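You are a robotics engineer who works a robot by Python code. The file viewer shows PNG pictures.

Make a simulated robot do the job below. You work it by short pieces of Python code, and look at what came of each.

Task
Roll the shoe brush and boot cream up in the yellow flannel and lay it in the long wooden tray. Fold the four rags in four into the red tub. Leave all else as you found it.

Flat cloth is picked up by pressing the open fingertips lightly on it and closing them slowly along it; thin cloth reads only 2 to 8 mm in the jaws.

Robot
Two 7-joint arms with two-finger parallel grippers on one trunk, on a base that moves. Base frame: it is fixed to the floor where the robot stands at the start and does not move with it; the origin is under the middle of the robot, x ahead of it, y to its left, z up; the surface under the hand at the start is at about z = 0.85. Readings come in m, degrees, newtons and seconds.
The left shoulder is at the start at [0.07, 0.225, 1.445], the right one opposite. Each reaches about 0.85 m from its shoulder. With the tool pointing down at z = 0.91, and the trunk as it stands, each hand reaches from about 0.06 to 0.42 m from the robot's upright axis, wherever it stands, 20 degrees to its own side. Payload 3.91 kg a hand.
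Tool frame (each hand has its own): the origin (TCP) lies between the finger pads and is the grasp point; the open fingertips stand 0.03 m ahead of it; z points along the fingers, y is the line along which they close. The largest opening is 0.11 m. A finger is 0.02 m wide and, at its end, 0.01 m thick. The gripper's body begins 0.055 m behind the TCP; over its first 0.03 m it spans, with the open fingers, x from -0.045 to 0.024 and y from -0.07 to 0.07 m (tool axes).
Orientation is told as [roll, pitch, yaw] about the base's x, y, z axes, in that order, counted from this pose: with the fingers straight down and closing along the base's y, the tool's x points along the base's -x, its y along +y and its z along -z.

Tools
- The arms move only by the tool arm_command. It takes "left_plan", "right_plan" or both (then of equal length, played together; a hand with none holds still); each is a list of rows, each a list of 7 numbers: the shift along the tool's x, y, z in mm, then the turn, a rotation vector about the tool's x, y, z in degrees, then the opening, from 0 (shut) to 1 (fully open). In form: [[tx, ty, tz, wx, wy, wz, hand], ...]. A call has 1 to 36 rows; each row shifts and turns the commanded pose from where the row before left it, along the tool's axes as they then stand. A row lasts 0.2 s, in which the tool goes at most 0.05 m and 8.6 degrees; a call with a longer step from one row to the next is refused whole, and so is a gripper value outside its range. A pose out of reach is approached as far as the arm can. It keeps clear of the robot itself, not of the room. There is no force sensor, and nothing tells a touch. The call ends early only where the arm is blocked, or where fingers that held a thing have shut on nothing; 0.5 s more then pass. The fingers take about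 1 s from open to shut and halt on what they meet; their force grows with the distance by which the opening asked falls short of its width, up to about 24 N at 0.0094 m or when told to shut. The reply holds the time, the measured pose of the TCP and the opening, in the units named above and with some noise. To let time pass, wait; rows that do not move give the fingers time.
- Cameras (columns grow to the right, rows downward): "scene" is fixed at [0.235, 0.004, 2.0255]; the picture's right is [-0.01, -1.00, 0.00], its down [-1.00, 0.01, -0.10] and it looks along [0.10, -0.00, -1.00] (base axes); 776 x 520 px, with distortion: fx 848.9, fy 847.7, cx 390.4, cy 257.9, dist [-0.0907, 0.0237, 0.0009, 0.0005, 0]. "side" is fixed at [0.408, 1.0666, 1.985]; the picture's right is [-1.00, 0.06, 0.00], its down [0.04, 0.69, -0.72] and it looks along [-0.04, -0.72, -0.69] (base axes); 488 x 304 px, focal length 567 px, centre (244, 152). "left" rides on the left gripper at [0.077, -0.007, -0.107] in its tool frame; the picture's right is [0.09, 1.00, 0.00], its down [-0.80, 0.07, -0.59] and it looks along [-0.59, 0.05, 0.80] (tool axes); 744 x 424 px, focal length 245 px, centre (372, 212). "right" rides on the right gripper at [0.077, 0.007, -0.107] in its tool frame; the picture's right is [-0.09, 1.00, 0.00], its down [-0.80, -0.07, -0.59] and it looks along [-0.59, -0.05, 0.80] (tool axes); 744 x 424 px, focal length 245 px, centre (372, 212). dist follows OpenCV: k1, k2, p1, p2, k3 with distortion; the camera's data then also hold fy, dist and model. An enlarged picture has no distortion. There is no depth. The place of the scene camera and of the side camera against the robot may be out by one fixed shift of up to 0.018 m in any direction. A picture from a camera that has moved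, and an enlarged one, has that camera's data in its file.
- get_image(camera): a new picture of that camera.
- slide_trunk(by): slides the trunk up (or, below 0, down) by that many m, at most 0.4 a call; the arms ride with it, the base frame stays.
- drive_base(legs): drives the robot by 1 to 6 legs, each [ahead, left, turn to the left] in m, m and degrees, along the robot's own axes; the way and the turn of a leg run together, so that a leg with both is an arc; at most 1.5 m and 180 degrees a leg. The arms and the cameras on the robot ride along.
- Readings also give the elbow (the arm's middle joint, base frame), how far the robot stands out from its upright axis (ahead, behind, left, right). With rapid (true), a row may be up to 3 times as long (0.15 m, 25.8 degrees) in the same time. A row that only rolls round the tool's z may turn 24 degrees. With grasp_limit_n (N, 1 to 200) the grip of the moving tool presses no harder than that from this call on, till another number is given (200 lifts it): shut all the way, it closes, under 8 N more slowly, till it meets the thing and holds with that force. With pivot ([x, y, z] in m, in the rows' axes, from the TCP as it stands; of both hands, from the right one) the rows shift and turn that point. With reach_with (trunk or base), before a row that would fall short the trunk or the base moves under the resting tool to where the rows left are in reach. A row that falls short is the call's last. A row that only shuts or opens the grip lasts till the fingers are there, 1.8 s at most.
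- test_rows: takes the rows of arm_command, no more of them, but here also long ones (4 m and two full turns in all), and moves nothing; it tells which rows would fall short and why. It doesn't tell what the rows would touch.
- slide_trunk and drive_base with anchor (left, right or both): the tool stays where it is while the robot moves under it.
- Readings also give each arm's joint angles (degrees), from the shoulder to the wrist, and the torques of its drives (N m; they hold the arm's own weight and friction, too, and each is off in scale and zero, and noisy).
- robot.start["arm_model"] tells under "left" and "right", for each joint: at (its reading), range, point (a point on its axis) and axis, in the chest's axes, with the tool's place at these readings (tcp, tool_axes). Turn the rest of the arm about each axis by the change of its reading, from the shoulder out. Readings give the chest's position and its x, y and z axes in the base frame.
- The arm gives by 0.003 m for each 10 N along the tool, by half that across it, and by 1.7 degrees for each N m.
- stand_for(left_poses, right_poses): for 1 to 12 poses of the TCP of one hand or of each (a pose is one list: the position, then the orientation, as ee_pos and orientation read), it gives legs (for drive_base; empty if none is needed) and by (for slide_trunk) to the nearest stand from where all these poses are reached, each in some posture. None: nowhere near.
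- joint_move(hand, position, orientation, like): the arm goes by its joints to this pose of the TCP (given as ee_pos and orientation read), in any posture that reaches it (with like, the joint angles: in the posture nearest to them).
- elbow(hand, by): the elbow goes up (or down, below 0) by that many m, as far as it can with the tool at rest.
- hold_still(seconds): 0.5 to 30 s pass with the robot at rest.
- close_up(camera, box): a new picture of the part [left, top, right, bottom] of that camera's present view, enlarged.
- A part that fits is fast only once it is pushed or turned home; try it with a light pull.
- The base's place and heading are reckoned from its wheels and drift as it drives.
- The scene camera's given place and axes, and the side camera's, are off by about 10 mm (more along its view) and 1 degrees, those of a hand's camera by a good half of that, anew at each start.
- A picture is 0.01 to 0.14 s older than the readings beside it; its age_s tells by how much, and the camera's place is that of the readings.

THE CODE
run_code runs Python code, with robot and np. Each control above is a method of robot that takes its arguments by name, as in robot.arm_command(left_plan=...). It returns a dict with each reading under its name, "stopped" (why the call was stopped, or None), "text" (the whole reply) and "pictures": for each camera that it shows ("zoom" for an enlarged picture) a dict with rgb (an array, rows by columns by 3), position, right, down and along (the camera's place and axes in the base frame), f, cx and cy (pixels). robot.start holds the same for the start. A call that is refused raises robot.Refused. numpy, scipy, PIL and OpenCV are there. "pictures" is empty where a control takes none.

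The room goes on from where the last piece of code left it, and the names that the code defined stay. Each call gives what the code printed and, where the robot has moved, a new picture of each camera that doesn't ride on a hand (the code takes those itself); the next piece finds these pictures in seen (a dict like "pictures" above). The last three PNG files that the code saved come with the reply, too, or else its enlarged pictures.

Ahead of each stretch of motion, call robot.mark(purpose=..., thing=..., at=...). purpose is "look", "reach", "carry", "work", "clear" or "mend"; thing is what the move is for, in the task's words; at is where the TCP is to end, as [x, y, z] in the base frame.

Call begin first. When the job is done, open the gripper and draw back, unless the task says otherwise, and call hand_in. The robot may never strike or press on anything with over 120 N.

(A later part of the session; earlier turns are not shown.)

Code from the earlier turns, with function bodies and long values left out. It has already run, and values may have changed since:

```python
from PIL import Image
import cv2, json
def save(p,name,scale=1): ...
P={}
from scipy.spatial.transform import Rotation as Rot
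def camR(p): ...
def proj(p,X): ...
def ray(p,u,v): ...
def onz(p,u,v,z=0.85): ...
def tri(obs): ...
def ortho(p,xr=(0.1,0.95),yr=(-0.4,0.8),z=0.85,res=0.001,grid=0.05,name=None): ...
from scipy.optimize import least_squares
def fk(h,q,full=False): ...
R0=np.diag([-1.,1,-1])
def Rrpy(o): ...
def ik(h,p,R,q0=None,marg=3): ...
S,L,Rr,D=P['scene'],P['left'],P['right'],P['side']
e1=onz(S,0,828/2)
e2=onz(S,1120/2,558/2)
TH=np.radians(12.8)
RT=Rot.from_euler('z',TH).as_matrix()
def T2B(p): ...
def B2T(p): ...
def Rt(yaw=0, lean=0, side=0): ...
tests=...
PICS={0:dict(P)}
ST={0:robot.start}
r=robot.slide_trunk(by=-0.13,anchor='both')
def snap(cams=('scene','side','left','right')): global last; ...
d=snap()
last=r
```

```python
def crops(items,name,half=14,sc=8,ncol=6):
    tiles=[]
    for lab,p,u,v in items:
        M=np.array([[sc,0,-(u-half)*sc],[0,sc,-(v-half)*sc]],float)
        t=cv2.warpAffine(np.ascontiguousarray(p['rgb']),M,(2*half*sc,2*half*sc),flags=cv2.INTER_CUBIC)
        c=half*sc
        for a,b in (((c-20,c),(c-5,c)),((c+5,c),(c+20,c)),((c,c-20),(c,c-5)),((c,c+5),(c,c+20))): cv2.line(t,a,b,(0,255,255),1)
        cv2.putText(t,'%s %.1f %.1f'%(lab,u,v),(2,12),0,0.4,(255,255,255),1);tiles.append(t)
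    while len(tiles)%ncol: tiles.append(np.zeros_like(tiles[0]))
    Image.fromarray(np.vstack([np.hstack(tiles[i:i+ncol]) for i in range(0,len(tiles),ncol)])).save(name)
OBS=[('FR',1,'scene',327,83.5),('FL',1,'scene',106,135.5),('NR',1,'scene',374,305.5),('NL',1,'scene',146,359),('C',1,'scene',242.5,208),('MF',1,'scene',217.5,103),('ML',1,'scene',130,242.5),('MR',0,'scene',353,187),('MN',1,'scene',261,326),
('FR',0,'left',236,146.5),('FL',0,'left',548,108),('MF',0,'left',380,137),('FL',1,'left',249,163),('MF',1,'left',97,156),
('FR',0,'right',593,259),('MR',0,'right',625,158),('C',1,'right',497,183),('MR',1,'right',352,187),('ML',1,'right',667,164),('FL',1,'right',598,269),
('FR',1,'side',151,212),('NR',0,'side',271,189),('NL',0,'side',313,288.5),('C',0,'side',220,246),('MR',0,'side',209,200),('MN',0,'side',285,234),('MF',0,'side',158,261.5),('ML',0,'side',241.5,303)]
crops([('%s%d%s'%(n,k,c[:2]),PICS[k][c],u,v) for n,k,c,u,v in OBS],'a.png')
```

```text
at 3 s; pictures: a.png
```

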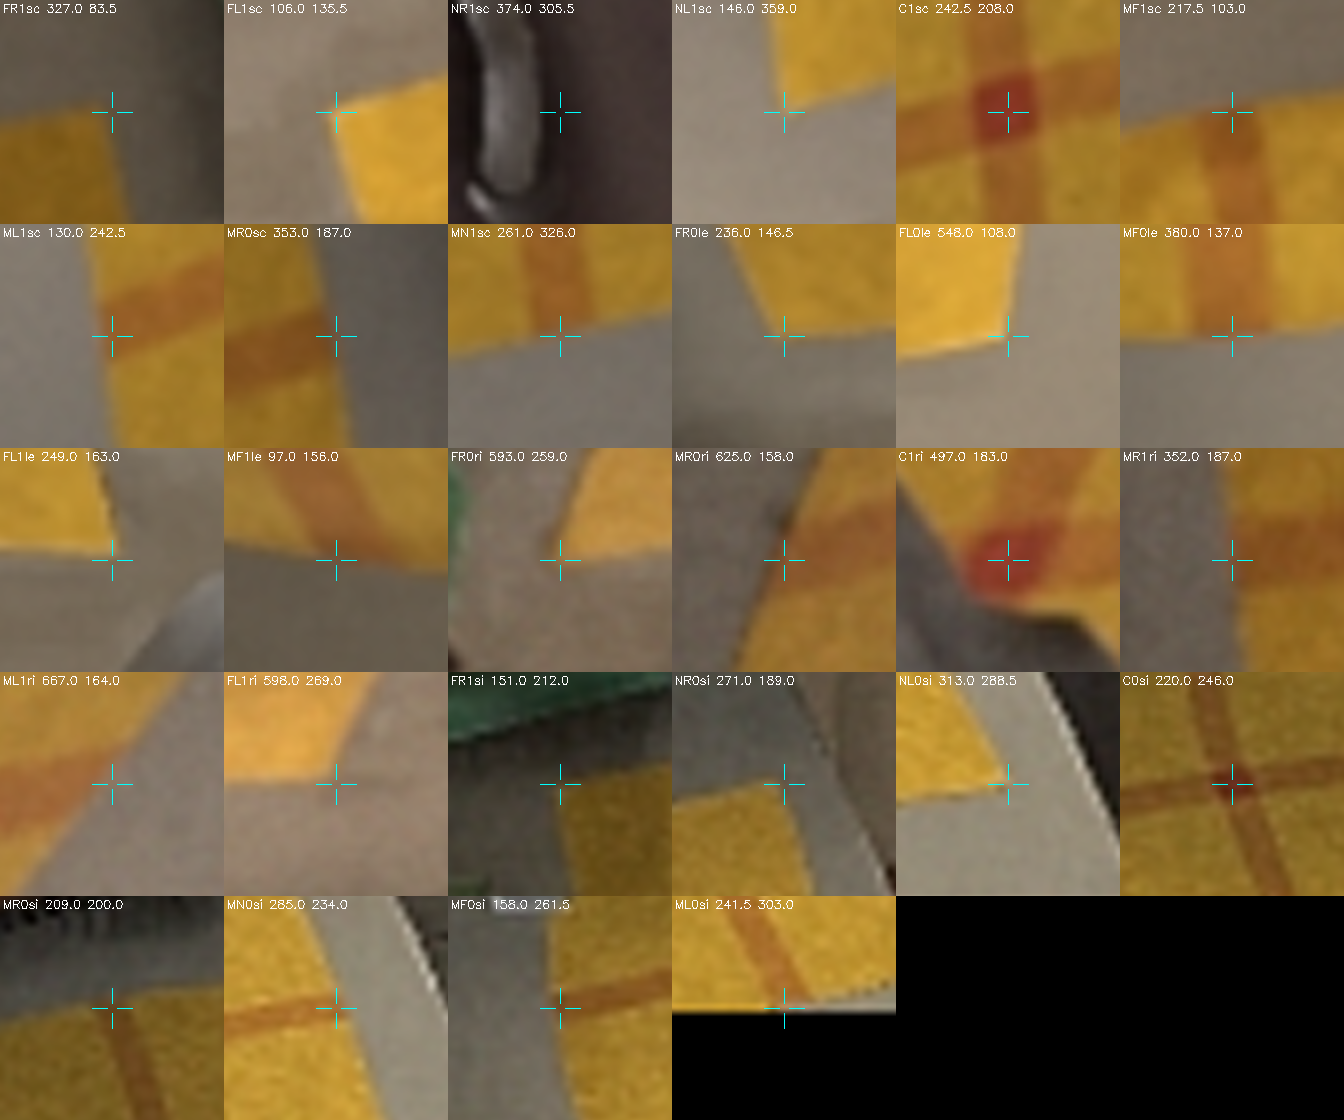

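```python
OBS=[('FR',1,'scene',326,82.2),('FL',1,'scene',104.9,134.4),('NR',0,'scene',373.8,305.2),('NL',1,'scene',145.4,359),('C',1,'scene',242.1,207.5),('MF',1,'scene',217,102.7),('ML',1,'scene',128.6,241.8),('MR',0,'scene',351.8,186.7),('MN',1,'scene',261.2,325.8),
('FR',0,'left',234.8,146.5),('FL',0,'left',547.7,108),('MF',0,'left',380.2,137.2),('FL',1,'left',250.3,162.3),('MF',1,'left',99.3,155.7),
('FR',0,'right',591.5,260),('MR',0,'right',623.7,158),('C',1,'right',497,183.3),('MR',1,'right',351.8,186.8),('ML',1,'right',666.2,163.3),('FL',1,'right',596.8,268.2),
('FR',1,'side',150.2,211.6),('NR',0,'side',270.3,188.3),('NL',0,'side',313,288.5),('C',0,'side',220,245.7),('MR',0,'side',208.4,199.7),('MN',0,'side',285,233.4),('MF',0,'side',156.9,261.4)]
NOMCAM={'left':np.array([0.077,-0.007,-0.107]),'right':np.array([0.077,0.007,-0.107])}
CAL={c:np.zeros(6) for c in ('scene','side','left','right')}
ODO=np.zeros(3)
def fix(p,c,cal=None,odo=None):
    """calibrated camera, in TABLE frame"""
    d=(CAL if cal is None else cal)[c]
    Rc=camR(p).T; U,_,V=np.linalg.svd(Rc);Rc=U@V
    pos=np.array(p['position'])+Rc@d[:3]; Rc=Rc@Rot.from_rotvec(d[3:]).as_matrix()
    if odo is not None and c in('left','right'):
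        Ro=Rot.from_euler('z',odo[2]).as_matrix();pos=Ro@pos+[odo[0],odo[1],0];Rc=Ro@Rc
    pos=RT.T@pos;Rc=RT.T@Rc
    q=dict(p);q.update(position=pos,right=Rc[:,0],down=Rc[:,1],along=Rc[:,2]);return q
def cam(k,c): return fix(PICS[k][c],c,odo=ODO if k==0 else None)
FREE={}   # names of points off the table plane
KNOWN=[]  # (k,c,u,v,point in table frame)
def BA(ztab=None):
    global ODO,ZT,PTS
    names=sorted({o[0] for o in OBS})
    x0=[np.zeros(24),np.zeros(3),[0.851]]
    for n in names:
        o=[o for o in OBS if o[0]==n][0]; x0.append(onz(cam(o[1],o[2]),o[3],o[4],FREE.get(n,0.851)))
    x0=np.concatenate(x0)
    def un(x): return {c:x[6*i:6*i+6] for i,c in enumerate(('scene','side','left','right'))},x[24:27],x[27],dict(zip(names,x[28:].reshape(-1,3)))
    def f(x):
        cal,odo,zt,pts=un(x);res=[];cs={}
        def g(k,c):
            if (k,c) not in cs: cs[k,c]=fix(PICS[k][c],c,cal,odo if k==0 else None)
            return cs[k,c]
        for n,k,c,u,v in OBS: res+=list((proj(g(k,c),pts[n])-[u,v])/(0.5 if c in('scene','side') else 0.9))
        for k,c,u,v,X in KNOWN: res+=list((proj(g(k,c),X)-[u,v])/1.0)
        for c in cal:
            s=1 if c in('scene','side') else 0.5
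            res+=list(cal[c][:3]/(0.012 if s==1 else 0.004))+list(cal[c][3:]/np.radians(0.7*s))
        res+=list(odo/[0.005,0.005,0.01])+[(zt-0.85)/0.02 if ztab is None else (zt-ztab)/0.0005]
        res+=[(pts[n][2]-zt)/0.0005 for n in names if n not in FREE]
        return np.array(res)
    s=least_squares(f,x0,x_scale=0.01)
    cal,ODO,ZT,PTS=un(s.x);CAL.update(cal)
    cov=np.linalg.inv(s.jac.T@s.jac)
    print('rms',np.sqrt(np.mean(s.fun**2)).round(2),'ZT',ZT.round(4),'+-',np.sqrt(cov[27,27]).round(4),'odo',ODO.round(4))
    for c in cal: print(c,(cal[c][:3]*1000).round(1),np.degrees(cal[c][3:]).round(2))
    rr=s.fun[:2*len(OBS)].reshape(-1,2)
    print('bad',[(o[:3],e.round(1)) for o,e in zip(OBS,rr) if np.abs(e).max()>2.2])
    return s
BA();print({n:p.round(3).tolist() for n,p in PTS.items()})

from scipy.interpolate import PchipInterpolator
def state(h,r=None):
    r=r or last
    p=B2T(r[h+'_ee_pos']);R=RT.T@Rrpy(r[h+'_orientation'])
    s,l,y=Rot.from_matrix(R@R0).as_euler('XYZ',degrees=True)
    return np.r_[p,y,-l,s,r[h+'_gripper_width']/0.11]
CMD={h:state(h,r) for h in('left','right')}
for h in CMD: CMD[h][6]=1
print(CMD)
def W(u,v,z,yaw=0,lean=0,side=0,g=1): return np.array([u,v,z,yaw,lean,side,g],float)
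def sample(wps,step=0.04,ang=7.5,ns=None):
    """wps: {hand:[W,...]} same length; pchip through them from CMD"""
    full={h:np.array([CMD[h]]+list(w)) for h,w in wps.items()}
    m=len(next(iter(full.values())))-1
    steps=np.broadcast_to(step,(m,));n=[]
    for i in range(m):
        k=1
        for h,a in full.items():
            da=np.degrees(Rot.from_matrix(Rt(*a[i+1,3:6])@Rt(*a[i,3:6]).T).magnitude())
            da=max(da,abs(a[i+1,3]-a[i,3]))
            k=max(k,int(np.ceil(np.linalg.norm(a[i+1,:3]-a[i,:3])/steps[i]-1e-6)),int(np.ceil(da/ang-1e-6)))
        if ns is not None and ns[i]: k=max(k,ns[i])
        n.append(k)
    for it in range(60):
        t=np.r_[0,np.cumsum(n)];tt=np.arange(t[-1]+1);out={};bad=None
        for h,a in full.items():
            s=PchipInterpolator(t,a,axis=0)(tt) if m>1 else a[0]+(a[1]-a[0])*(tt/t[-1])[:,None]
            s[:,6]=np.interp(tt,t,a[:,6]);out[h]=s
            for j in range(len(s)-1):
                if np.linalg.norm(s[j+1,:3]-s[j,:3])>0.0495 or np.degrees(Rot.from_matrix(Rt(*s[j+1,3:6])@Rt(*s[j,3:6]).T).magnitude())>8.5: bad=np.searchsorted(t,j,side='right')-1
        if bad is None: return out
        n[bad]+=1
def torows(s):
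    rows=[]
    for a,b in zip(s[:-1],s[1:]):
        Ra,Rb=Rt(*a[3:6]),Rt(*b[3:6])
        rows.append([float(x) for x in np.r_[Ra.T@(b[:3]-a[:3])*1000,np.degrees(Rot.from_matrix(Ra.T@Rb).as_rotvec()),np.clip(b[6],0,1)]])
    return rows
def show(r=None):
    r=r or last
    for h in('left','right'):
        s=state(h,r);print(h,s[:3].round(4),s[3:6].round(1),'w',r[h+'_gripper_width'],'err mm',((s[:3]-CMD[h][:3])*1000).round(1),'q',r[h+'_joint angles'],'tq',r[h+'_joint torques'][:4])
    print('t',r['time_s'],'chest',B2T(r['chest position']).round(3),'stopped',r['stopped'],[l for l in r['text'].split('\n') if ':' not in l or 'reach' in l or 'row' in l])
def play(out,test=False,**kw):
    global last
    rows={h+'_plan':torows(s) for h,s in out.items()};n=len(next(iter(rows.values())))
    if test:
        print(n,'rows',robot.test_rows(**{k:v[:36] for k,v in rows.items()})['text']);return
    for i in range(0,n,36):
        last=robot.arm_command(**{k:v[i:i+36] for k,v in rows.items()},**kw)
        for h in out: CMD[h]=out[h][min(i+36,n)].copy()
        if last['stopped'] or 'out of reach' in last['text'] or 'short' in last['text']:
            print('!!',last['text']);show()
            for h in out: g=CMD[h][6];CMD[h]=state(h);CMD[h][6]=g
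            raise RuntimeError('stopped')
    show()
def go(L=None,R=None,step=0.04,ang=7.5,ns=None,test=False,**kw):
    w={}
    if L is not None:w['left']=L
    if R is not None:w['right']=R
    play(sample(w,step,ang,ns),test,**kw)
def mark(purpose,thing,p): robot.mark(purpose=purpose,thing=thing,at=[round(float(x),3) for x in T2B(p[:3])])
def snap(cams=('scene','side','left','right')):
    d={c:robot.get_image(camera=c)['pictures'][c] for c in cams}
    k=max(PICS)+1;PICS[k]=d;ST[k]=last;print('snap',k);return k
ST[1]=r
print('brush NL',tri([(cam(0,'scene'),803/2,474/2),(cam(0,'right'),914/1.5,131/1.5),(cam(1,'right'),419/1.5,166/1.5)]))
print('brush NR',tri([(cam(0,'scene'),848/2,462/2),(cam(0,'right'),842/1.5,150/1.5),(cam(1,'right'),362/1.5,176/1.5)]))
print('brush FR',tri([(cam(0,'scene'),780/2,267/2),(cam(0,'right'),838/1.5,344/1.5),(cam(0,'left'),128/1.5,79/1.5),(cam(1,'right'),450/1.5,365/1.5)]))
print('brush FL',tri([(cam(0,'scene'),738/2,280/2),(cam(0,'right'),886/1.5,335/1.5),(cam(0,'left'),185/1.5,62/1.5),(cam(1,'right'),491/1.5,360/1.5)]))
print('tube text B',tri([(cam(0,'scene'),698/2,101/2),(cam(0,'left'),306/1.5,279/1.5)]),'M',tri([(cam(0,'scene'),724/2,185/2),(cam(0,'left'),246/1.5,194/1.5)]))
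ortho(cam(1,'scene'),xr=(0.2,0.85),yr=(-0.35,0.55),z=0.852,res=0.0007,name='a.png')
```

```text
rms 0.36 ZT 0.8511 +- 0.0036 odo [-0.0018  0.0031  0.0007]
scene [-4.8  3.   0.6] [-0.14 -0.35  0.37]
side [ 0.5  5.3 -4.1] [-0.23 -0.01  0.37]
left [-0.6  0.5  1.4] [-0.03 -0.1  -0.1 ]
right [-1.2 -0.7 -1.8] [ 0.03  0.11 -0.23]
bad []
{'C': [0.458, 0.123, 0.851], 'FL': [0.61, 0.291, 0.851], 'FR': [0.605, -0.034, 0.851], 'MF': [0.615, 0.124, 0.851], 'ML': [0.45, 0.29, 0.851], 'MN': [0.29, 0.134, 0.851], 'MR': [0.449, -0.034, 0.851], 'NL': [0.284, 0.302, 0.851], 'NR': [0.28, -0.024, 0.851]}
{'left': array([ 0.5575803 ,  0.42574906,  1.0005    , -0.70000107, -0.09999254,
        0.0012217 ,  1.        ]), 'right': array([ 0.39396285, -0.0041859 ,  0.9738    , -0.49982548, -0.10086869,
       -0.09912369,  1.        ])}
brush NL (array([ 0.36100009, -0.08132282,  0.87234603]), [0.0021, 0.0018, 0.0023])
brush NR (array([ 0.36193377, -0.11412149,  0.87094026]), [0.0013, 0.0006, 0.0009])
brush FR (array([ 0.50584259, -0.10150782,  0.87368487]), [0.002, 0.0014, 0.0016, 0.0003])
brush FL (array([ 0.50446246, -0.06943864,  0.87280569]), [0.0035, 0.0026, 0.0023, 0.0009])
tube text B (array([ 0.63614016, -0.07604487,  0.87086502]), [0.0005, 0.0005]) M (array([ 0.57214708, -0.07942513,  0.87164375]), [0.0006, 0.0006])
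at 3 s; pictures: a.png
```

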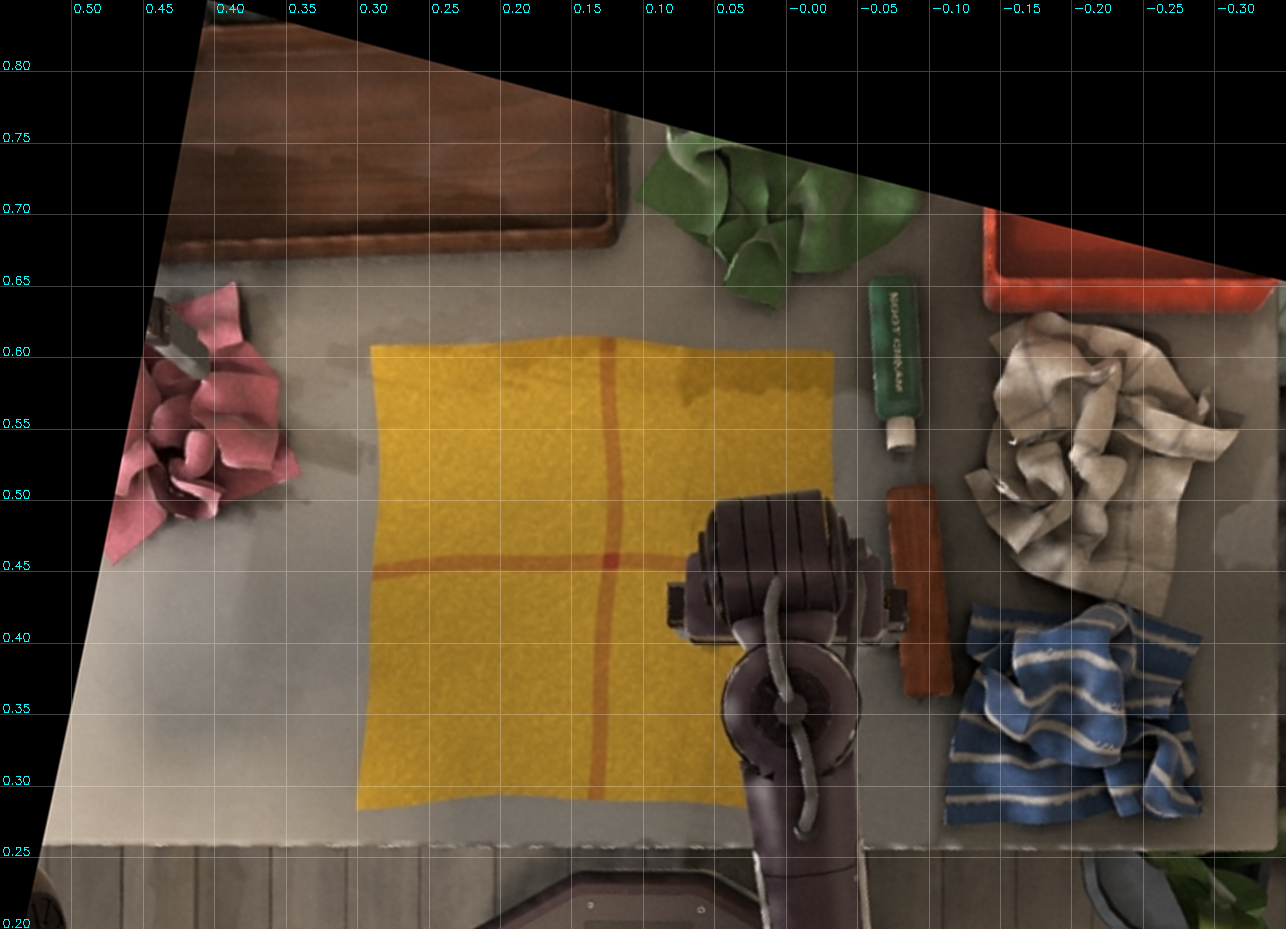

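```python
tgt=W(0.436,-0.0915,0.886,4.9,g=0.5)
mark('reach','shoe brush',tgt)
last=robot.slide_trunk(by=-0.05,anchor='both');show()
go(R=[W(0.436,-0.0915,0.925,4.9,g=0.55)])
k=snap();save(PICS[k]['right'],'a.png',2)
```

```text
left [0.5576 0.4254 1.0003] [-0.7 -0.2  0. ] w 0.11 err mm [ 0.  -0.3 -0.2] q [21.7, 0.9, 2.2, 74.4, -0.1, -96.1, -2.5] tq [15.38, 0.4, 0.02, 8.8]
right [ 0.394  -0.0044  0.9736] [-0.5 -0.1  0. ] w 0.11 err mm [ 0.1 -0.2 -0.2] q [-9.1, 1.1, -6.8, 105.5, 0.1, -96.2, 6.8] tq [7.4, -0.81, 0.77, 7.93]
t 3.1 chest [-0.002  0.185  1.445] stopped None ['right hand out of reach, approached as far as the arm can: row 1']
left [0.5578 0.4252 1.0003] [-0.7 -0.2  0.1] w 0.11 err mm [ 0.2 -0.6 -0.2] q [21.7, 0.9, 2.2, 74.5, -0.1, -96.1, -2.5] tq [15.42, 0.38, 0.18, 8.79]
right [ 0.4357 -0.0916  0.925 ] [ 4.9 -0.1 -0.1] w 0.0605 err mm [-0.3 -0.1  0. ] q [-0.9, 0.1, 8.2, 89.6, -6.1, -88.6, -7.5] tq [9.19, 2.13, 0.61, 7.97]
t 4.7 chest [-0.002  0.184  1.445] stopped None []
snap 2
at 5 s; pictures: scene, side, a.png
```

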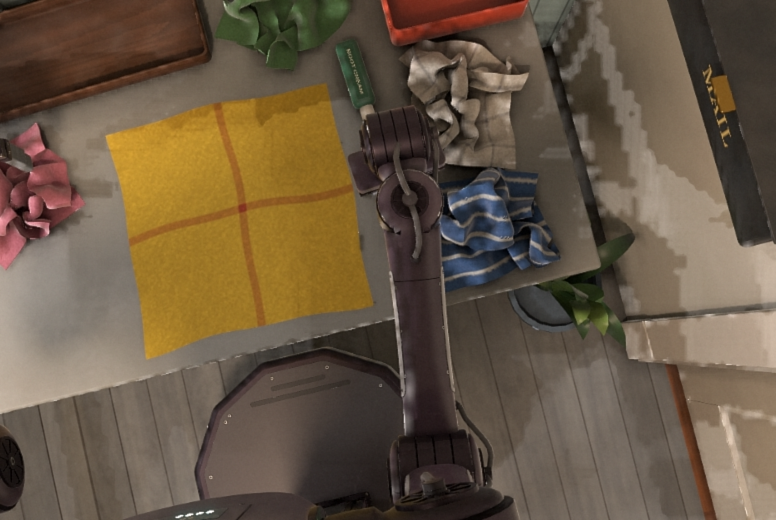

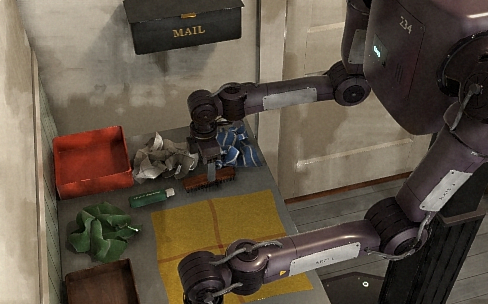

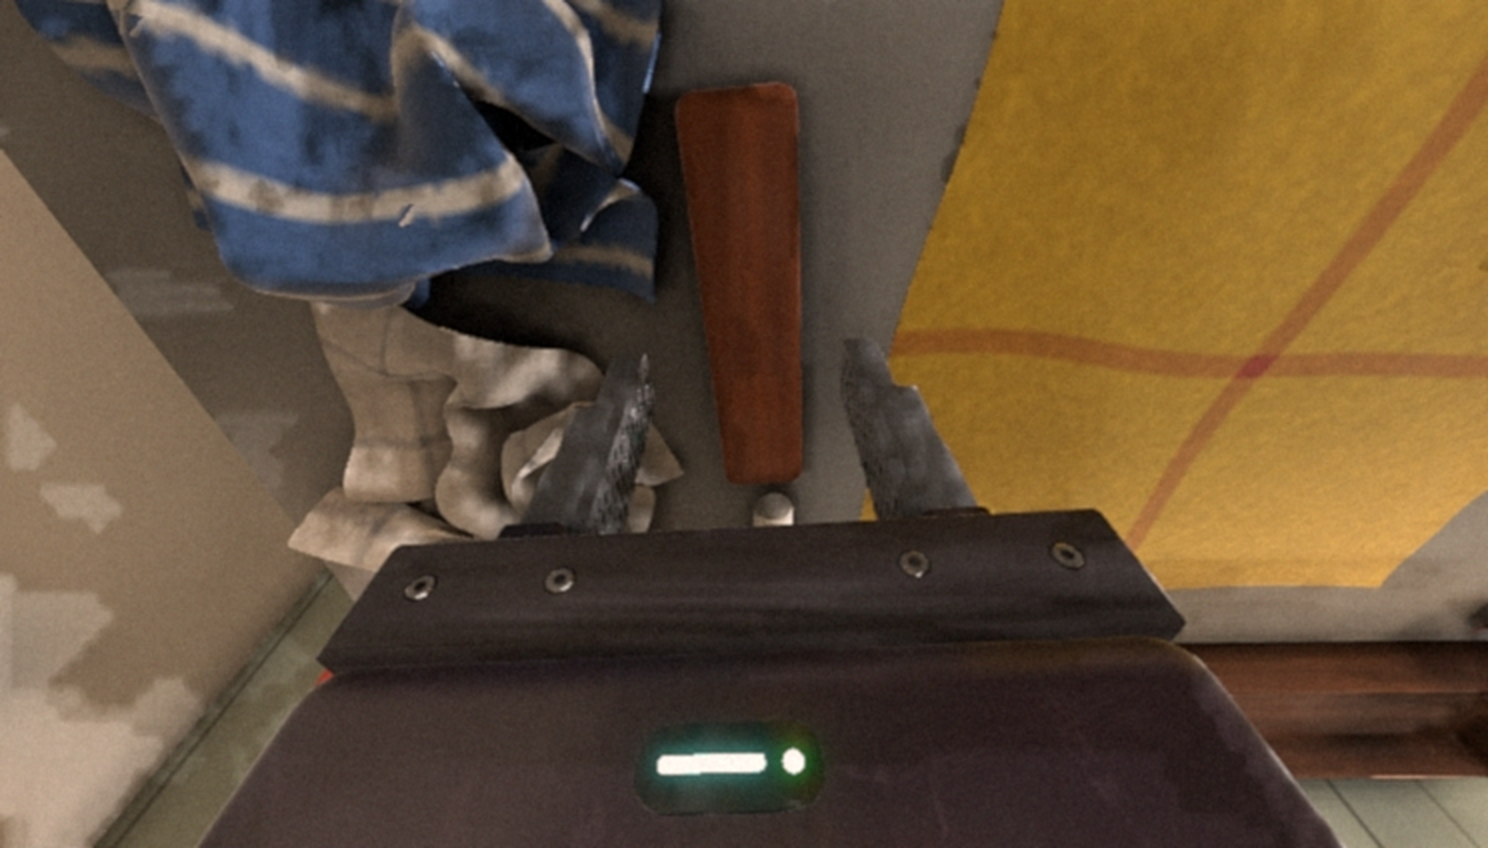

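```python
new=[('C',2,'right',627,183.5),('MR',2,'right',445.5,172.5),('FL',2,'right',690,293.5)]
crops([('%s%d%s'%(n,k,c[:2]),PICS[k][c],u,v) for n,k,c,u,v in new],'a.png')
OBS+=new
BA()
print('brush NL',tri([(cam(0,'scene'),803/2,474/2),(cam(0,'right'),914/1.5,131/1.5),(cam(1,'right'),419/1.5,166/1.5),(cam(2,'right'),796/2,83/2)]))
print('brush NR',tri([(cam(0,'scene'),848/2,462/2),(cam(0,'right'),842/1.5,150/1.5),(cam(1,'right'),362/1.5,176/1.5),(cam(2,'right'),675/2,95/2)]))
print('brush FR',tri([(cam(0,'scene'),780/2,267/2),(cam(0,'right'),838/1.5,344/1.5),(cam(0,'left'),128/1.5,79/1.5),(cam(1,'right'),450/1.5,365/1.5),(cam(2,'right'),728/2,486/2)]))
print('brush FL',tri([(cam(0,'scene'),738/2,280/2),(cam(0,'right'),886/1.5,335/1.5),(cam(0,'left'),185/1.5,62/1.5),(cam(1,'right'),491/1.5,360/1.5),(cam(2,'right'),802/2,482/2)]))
save(robot.close_up(camera='side',box=[120,150,250,230])['pictures']['zoom'],'b.png',2)
```

```text
rms 0.41 ZT 0.8516 +- 0.0031 odo [-0.0011  0.0032  0.0022]
scene [-5.7  2.8  3. ] [-0.1  -0.4   0.18]
side [ 0.8  5.5 -2.7] [-0.26 -0.05  0.22]
left [0.2 0.3 1.3] [-0.02 -0.   -0.18]
right [ 0.7 -0.6 -2.2] [-0.03  0.08 -0.37]
bad []
brush NL (array([ 0.36151692, -0.07936501,  0.87324938]), [0.0023, 0.002, 0.0022, 0.0012])
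brush NR (array([ 0.36310187, -0.1121835 ,  0.87138169]), [0.0014, 0.0005, 0.0006, 0.0009])
brush FR (array([ 0.50693076, -0.09923719,  0.87451553]), [0.0021, 0.0014, 0.0018, 0.0008, 0.0013])
brush FL (array([ 0.50537253, -0.06703843,  0.8736453 ]), [0.0038, 0.0021, 0.0023, 0.0009, 0.0014])
at 5 s; pictures: a.png, b.png
```

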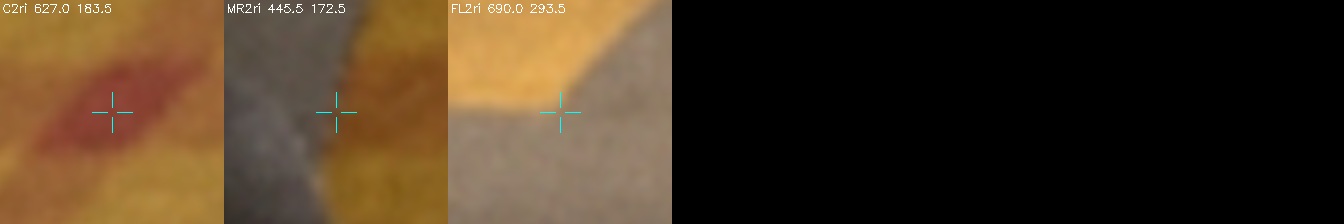

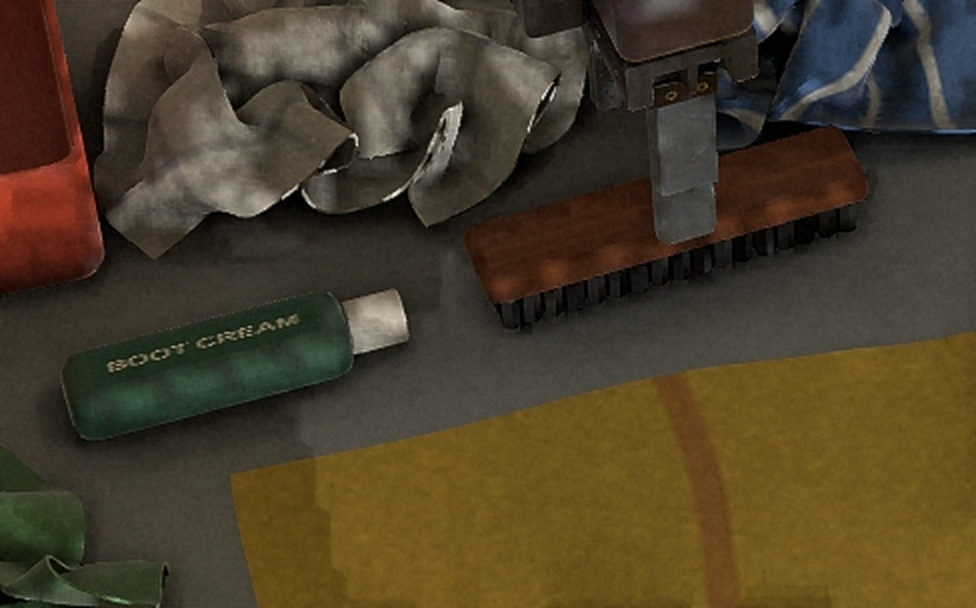

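```python
print({n:p.round(3).tolist() for n,p in PTS.items()})
def trunk(by,**kw):
    global last
    z0=last['chest position'][2]
    last=robot.slide_trunk(by=by,**kw)
    dz=last['chest position'][2]-z0
    for h in CMD:
        if kw.get('anchor') not in (h,'both'): CMD[h][2]+=dz
    show()
def grip(g,hands=('right',),n=1,**kw):
    w={h:[np.r_[CMD[h][:6],g]] for h in hands}
    play(sample(w,ns=[n]),**kw)
trunk(-0.04)
grip(0,grasp_limit_n=12)
```

```text
{'C': [0.459, 0.124, 0.852], 'FL': [0.609, 0.293, 0.852], 'FR': [0.605, -0.032, 0.852], 'MF': [0.615, 0.126, 0.852], 'ML': [0.45, 0.291, 0.852], 'MN': [0.291, 0.135, 0.852], 'MR': [0.45, -0.032, 0.851], 'NL': [0.284, 0.303, 0.852], 'NR': [0.281, -0.023, 0.852]}
left [0.5568 0.4258 0.961 ] [-0.7 -0.1  0. ] w 0.11 err mm [-0.8  0.1  1.1] q [21.6, 1.0, 1.6, 74.8, 2.9, -96.3, -4.9] tq [15.25, 0.73, 0.53, 8.63]
right [ 0.4351 -0.0913  0.8853] [ 5.  -0.1 -0.1] w 0.0605 err mm [-0.9  0.2  0.9] q [-1.0, 0.1, 7.7, 89.8, -3.7, -88.7, -9.5] tq [10.72, 2.22, 1.02, 7.89]
t 5.8 chest [-0.003  0.184  1.404] stopped None []
left [0.5571 0.4259 0.9605] [-0.7 -0.2  0.1] w 0.11 err mm [-0.5  0.1  0.6] q [21.6, 1.0, 1.6, 74.7, 2.8, -96.3, -4.9] tq [15.14, 0.42, 0.16, 8.9]
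right [ 0.4348 -0.091   0.8854] [ 5.  -0.1 -0.1] w 0.0343 err mm [-1.2  0.5  1. ] q [-1.0, 0.1, 7.6, 89.9, -3.7, -88.8, -9.4] tq [10.61, 2.17, 0.85, 7.74]
t 7.6 chest [-0.002  0.184  1.404] stopped None []
at 8 s; pictures: scene, side
```

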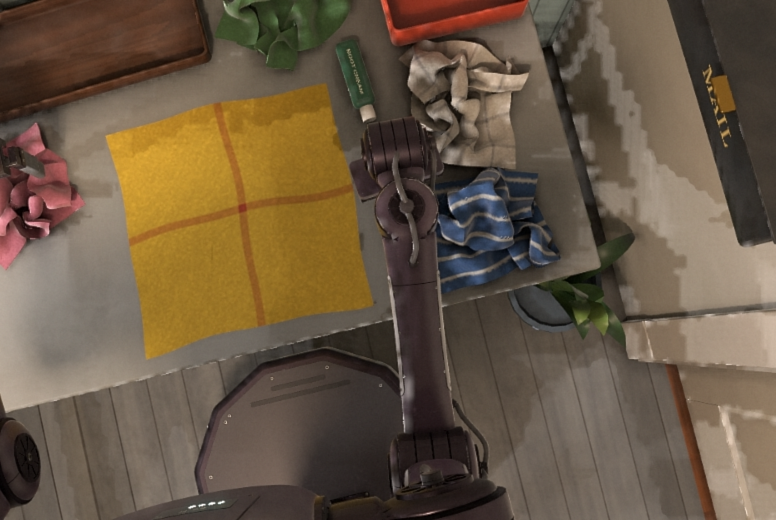

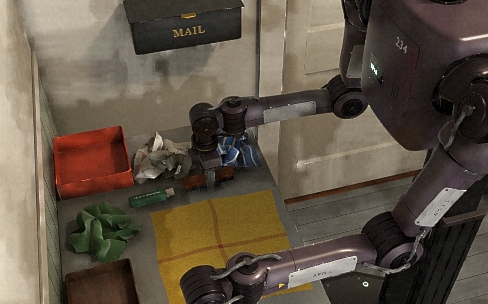

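```python
print(tri([(cam(2,'scene'),384,18),(cam(2,'side'),130,170)]))
tgt=W(0.491,0.069,0.8872,90,g=0)
mark('carry','shoe brush',tgt)
go(R=[W(0.436,-0.085,0.92,8,g=0),W(0.485,0.055,0.92,84,g=0),tgt],step=[0.025,0.04,0.015])
mark('clear','shoe brush',tgt+[0,0,0.05,0,0,0,0])
grip(0.55)
tgt=W(0.601,-0.0745,0.885,3,g=0.55)
mark('reach','boot cream',tgt)
go(R=[W(0.493,0.066,0.93,88,g=0.55),W(0.598,-0.0745,0.93,3,g=0.55)])
k=snap();save(PICS[k]['right'],'a.png',2)
```

```text
(array([ 0.64085281, -0.12506072,  0.92939624]), [0.0077, 0.0077])
!! time_s: 8.6
left_ee_pos: [0.4491, 0.5389, 0.9602]
left_orientation: [0.0, 0.2, 12.1]
left_gripper_width: 0.11
left_joint angles: [21.6, 1.0, 1.6, 74.7, 2.8, -96.3, -4.9]
left_joint torques: [15.12, 0.49, 0.25, 9.18, -0.12, 0.03, 0.33]
left_elbow: [0.097, 0.446, 1.133]
right_ee_pos: [0.4426, 0.0255, 0.9206]
right_orientation: [0.3, 0.0, 26.9]
right_gripper_width: 0.0304
right_joint angles: [-1.1, -1.0, 6.7, 95.7, -7.4, -94.4, -13.9]
right_joint torques: [10.21, 1.0, 1.07, 7.68, -0.12, -0.07, 0.15]
right_elbow: [0.082, -0.021, 1.104]
right joints allow a turn about the tool's z of: [250.0, -210.0]
trunk travel left (down, up): [-0.899, 0.041]
robot x, y, heading: [-0.0499, 0.1751, 12.2]
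stands out: [0.61, 0.26, 0.32, 0.31]
chest position: [-0.0429, 0.1796, 1.4041]
chest axes: [[0.9771, 0.213, -0.0037], [-0.213, 0.9771, -0.0001], [0.0036, 0.0009, 1.0]]
stopped in row 4 (right hand): the held thing left the tool; the commanded pose is now the measured one
left [0.5573 0.426  0.9602] [-0.7 -0.2  0. ] w 0.11 err mm [-0.2  0.3  0.3] q [21.6, 1.0, 1.6, 74.7, 2.8, -96.3, -4.9] tq [15.12, 0.49, 0.25, 9.18]
right [ 0.4373 -0.0732  0.9206] [14.1 -0.1  0.3] w 0.0304 err mm [ -53.7 -142.2   33.4] q [-1.1, -1.0, 6.7, 95.7, -7.4, -94.4, -13.9] tq [10.21, 1.0, 1.07, 7.68]
t 8.6 chest [-0.002  0.185  1.404] stopped stopped in row 4 (right hand): the held thing left the tool; the commanded pose is now the measured one ['stopped in row 4 (right hand): the held thing left the tool; the commanded pose is now the measured one']
Traceback (most recent call last):
  File "code13", line 5, in <module>
    go(R=[W(0.436,-0.085,0.92,8,g=0),W(0.485,0.055,0.92,84,g=0),tgt],step=[0.025,0.04,0.015])
    ~~^^^^^^^^^^^^^^^^^^^^^^^^^^^^^^^^^^^^^^^^^^^^^^^^^^^^^^^^^^^^^^^^^^^^^^^^^^^^^^^^^^^^^^^
  File "code9", line 112, in go
    play(sample(w,step,ang,ns),test,**kw)
    ~~~~^^^^^^^^^^^^^^^^^^^^^^^^^^^^^^^^^
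  File "code9", line 106, in play
    raise RuntimeError('stopped')
RuntimeError: stopped
at 9 s; pictures: scene, side
```

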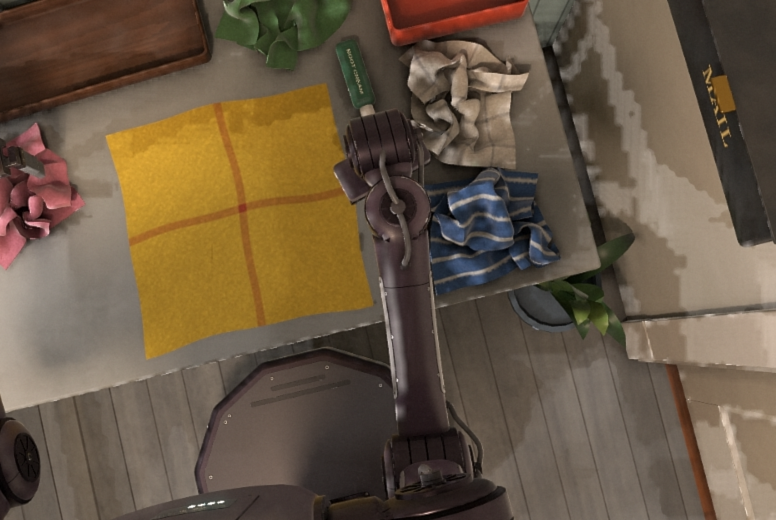

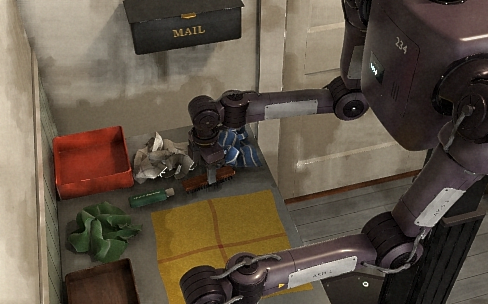

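```python
k=snap();save(PICS[k]['right'],'a.png',2)
save(robot.close_up(camera='side',box=[140,140,270,220])['pictures']['zoom'],'b.png',2)
```

```text
snap 3
at 9 s; pictures: a.png, b.png
```

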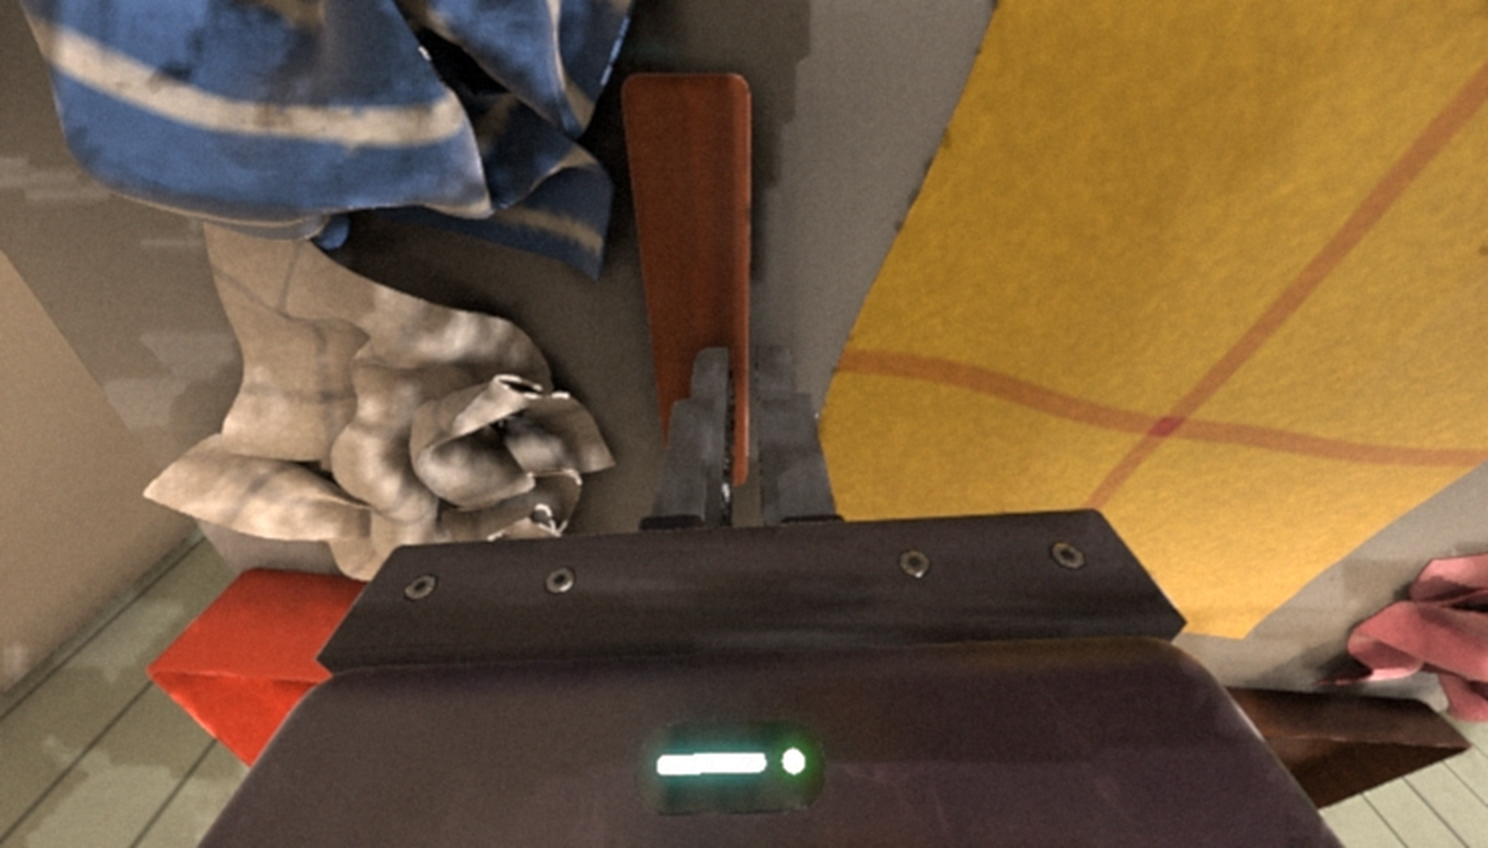

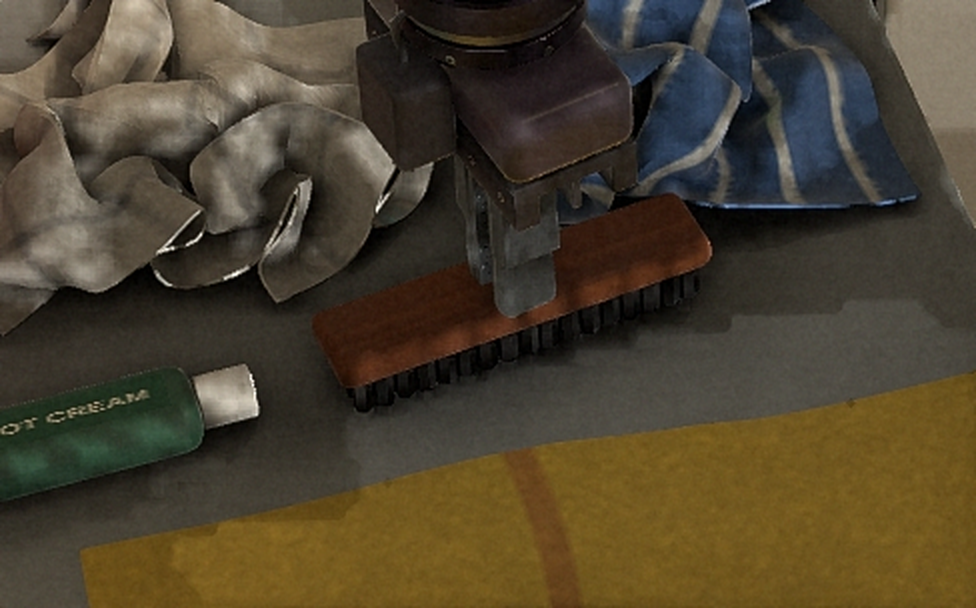

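```python
zs=fix(robot.close_up(camera='side',box=[140,140,270,220])['pictures']['zoom'],'side')
c3=cam(3,'right')
s=state('right');Rh=Rt(*s[3:6])
def tool(h,X,r=None):
    s=state(h,r);return s[:3]+np.asarray(X,float)@Rt(*s[3:6]).T
im=cv2.resize(zs['rgb'],None,fx=2,fy=2,interpolation=cv2.INTER_CUBIC)
im2=cv2.resize(c3['rgb'],None,fx=2,fy=2,interpolation=cv2.INTER_CUBIC)
for zz in (0,0.03):
  for X in ([0.01,0.005,zz],[-0.01,0.005,zz],[0.01,0.015,zz],[-0.01,0.015,zz]):
    p=tool('right',X)
    cv2.circle(im,tuple(((proj(zs,p)+.25)*2).astype(int).tolist()),3,(0,255,255) if zz else (255,0,255),-1)
    cv2.circle(im2,tuple(((proj(c3,p)+.25)*2).astype(int).tolist()),3,(0,255,255) if zz else (255,0,255),-1)
Image.fromarray(im).save('a.png');Image.fromarray(im2[250:600,550:950]).resize((1200,1050)).save('b.png')
print('brush NR',tri([(zs,678/2,192/2),(c3,622/2,73/2)]))
print('brush NL',tri([(zs,708/2,245/2),(c3,748/2,72/2)]))
print('bristle foot',onz(zs,362/2,412/2,0.85),onz(zs,690/2,303/2,0.85),'top FL',onz(zs,340/2,368/2,.876),'FR',onz(zs,310/2,315/2,.876))
```

```text
brush NR (array([ 0.36590185, -0.11622932,  0.8744412 ]), [0.0001, 0.0001])
brush NL (array([ 0.36174371, -0.08467064,  0.8765145 ]), [0.0015, 0.0015])
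bristle foot [ 0.49732127 -0.06494857  0.85      ] [ 0.3709136  -0.08339324  0.85      ] top FL [ 0.5035191 -0.0640745  0.876    ] FR [ 0.50845835 -0.09219882  0.876     ]
at 9 s; pictures: a.png, b.png
```

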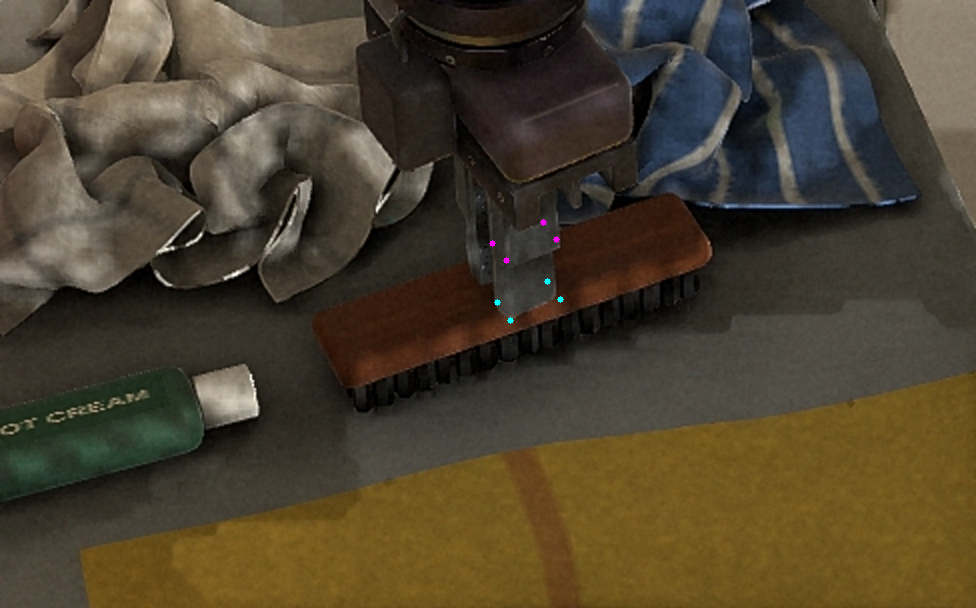

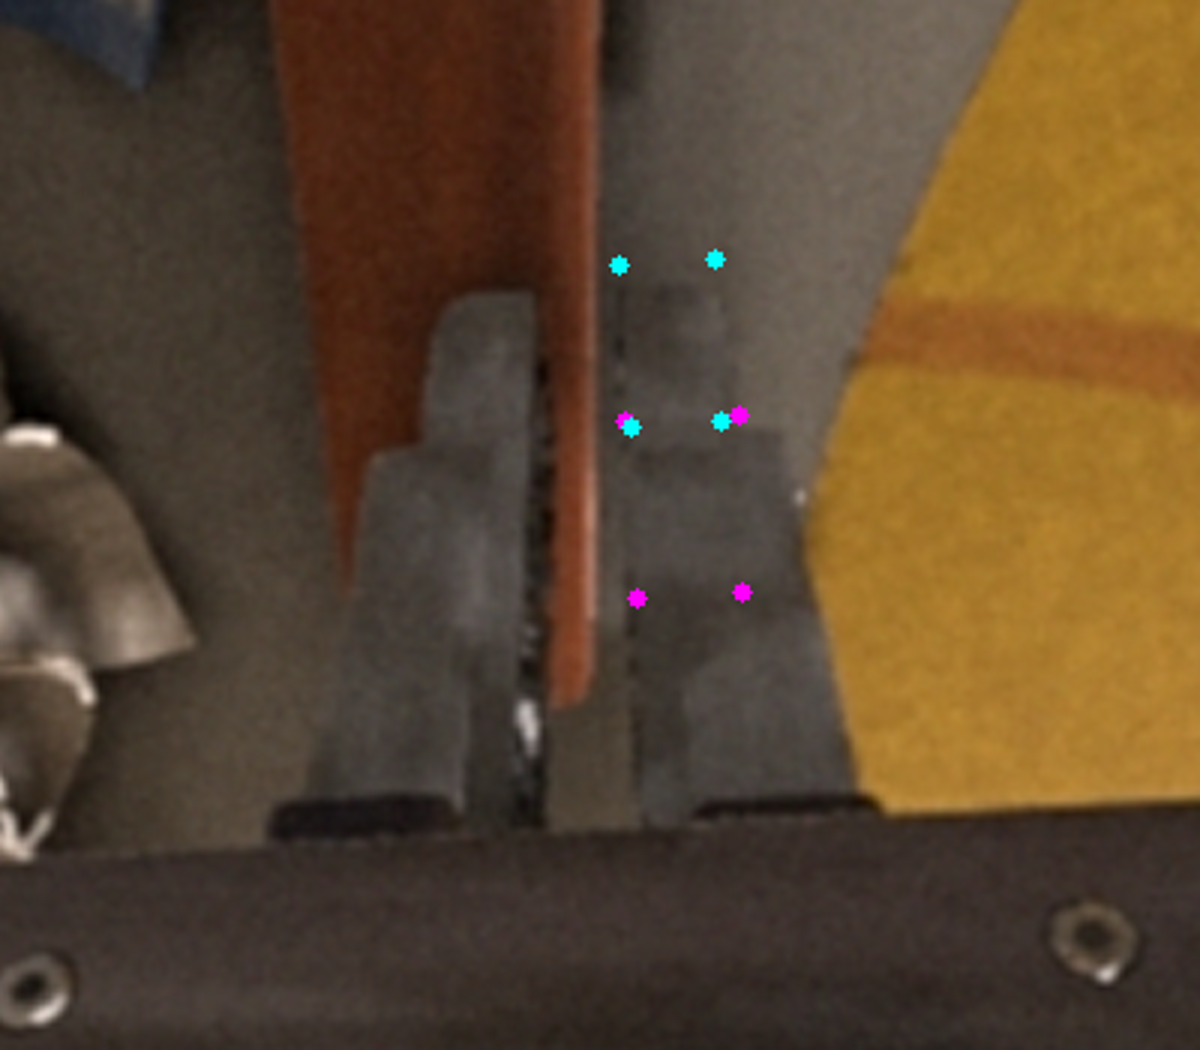

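```python
CMD['right'][6]=0.1
tgt=W(0.436,-0.0895,0.884,8.7,g=0.55)
mark('mend','shoe brush',tgt)
go(R=[W(0.436,-0.0895,0.92,8.7,g=0.55),W(0.436,-0.0895,0.915,8.7,g=0.55),tgt],ns=[2,2,2],grasp_limit_n=200)
grip(0)
tgt=W(0.491,0.069,0.886,90,g=0)
mark('carry','shoe brush',tgt)
go(R=[W(0.437,-0.087,0.915,10,g=0)],step=0.016)
k=snap();save(PICS[k]['right'],'a.png',1.5)
```

```text
left [0.5571 0.4259 0.9605] [-0.7 -0.1  0.1] w 0.11 err mm [-0.5  0.1  0.6] q [21.6, 1.0, 1.6, 74.7, 2.8, -96.3, -4.9] tq [14.92, 0.27, 0.21, 8.86]
right [ 0.4357 -0.0898  0.8842] [ 8.8 -0.1 -0. ] w 0.0605 err mm [-0.3 -0.3  0.2] q [-0.9, 0.0, 7.9, 89.6, -5.4, -88.6, -11.7] tq [9.31, 1.46, 0.61, 8.1]
t 11.3 chest [-0.002  0.184  1.404] stopped None []
left [0.5572 0.4259 0.9602] [-0.7 -0.2  0.1] w 0.11 err mm [-0.4  0.2  0.3] q [21.6, 1.0, 1.6, 74.6, 2.8, -96.2, -4.9] tq [15.56, 0.44, 0.28, 8.94]
right [ 0.4356 -0.0891  0.8846] [ 8.8 -0.1 -0.2] w 0.0339 err mm [-0.4  0.4  0.6] q [-1.0, 0.2, 7.6, 89.7, -5.3, -88.6, -11.6] tq [8.92, 1.88, 0.57, 7.17]
t 12.4 chest [-0.002  0.184  1.404] stopped None []
left [0.557  0.426  0.9604] [-0.7 -0.2  0. ] w 0.11 err mm [-0.6  0.2  0.5] q [21.6, 1.0, 1.6, 74.7, 2.8, -96.3, -4.9] tq [15.19, 0.5, 0.19, 8.56]
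right [ 0.4367 -0.0869  0.9152] [ 9.8  0.1 -0.2] w 0.0339 err mm [-0.3  0.1  0.2] q [-1.1, -0.4, 7.8, 94.8, -5.9, -93.3, -12.2] tq [9.79, 1.52, 1.01, 8.21]
t 13.3 chest [-0.002  0.185  1.404] stopped None []
snap 4
at 13 s; pictures: scene, side, a.png
```

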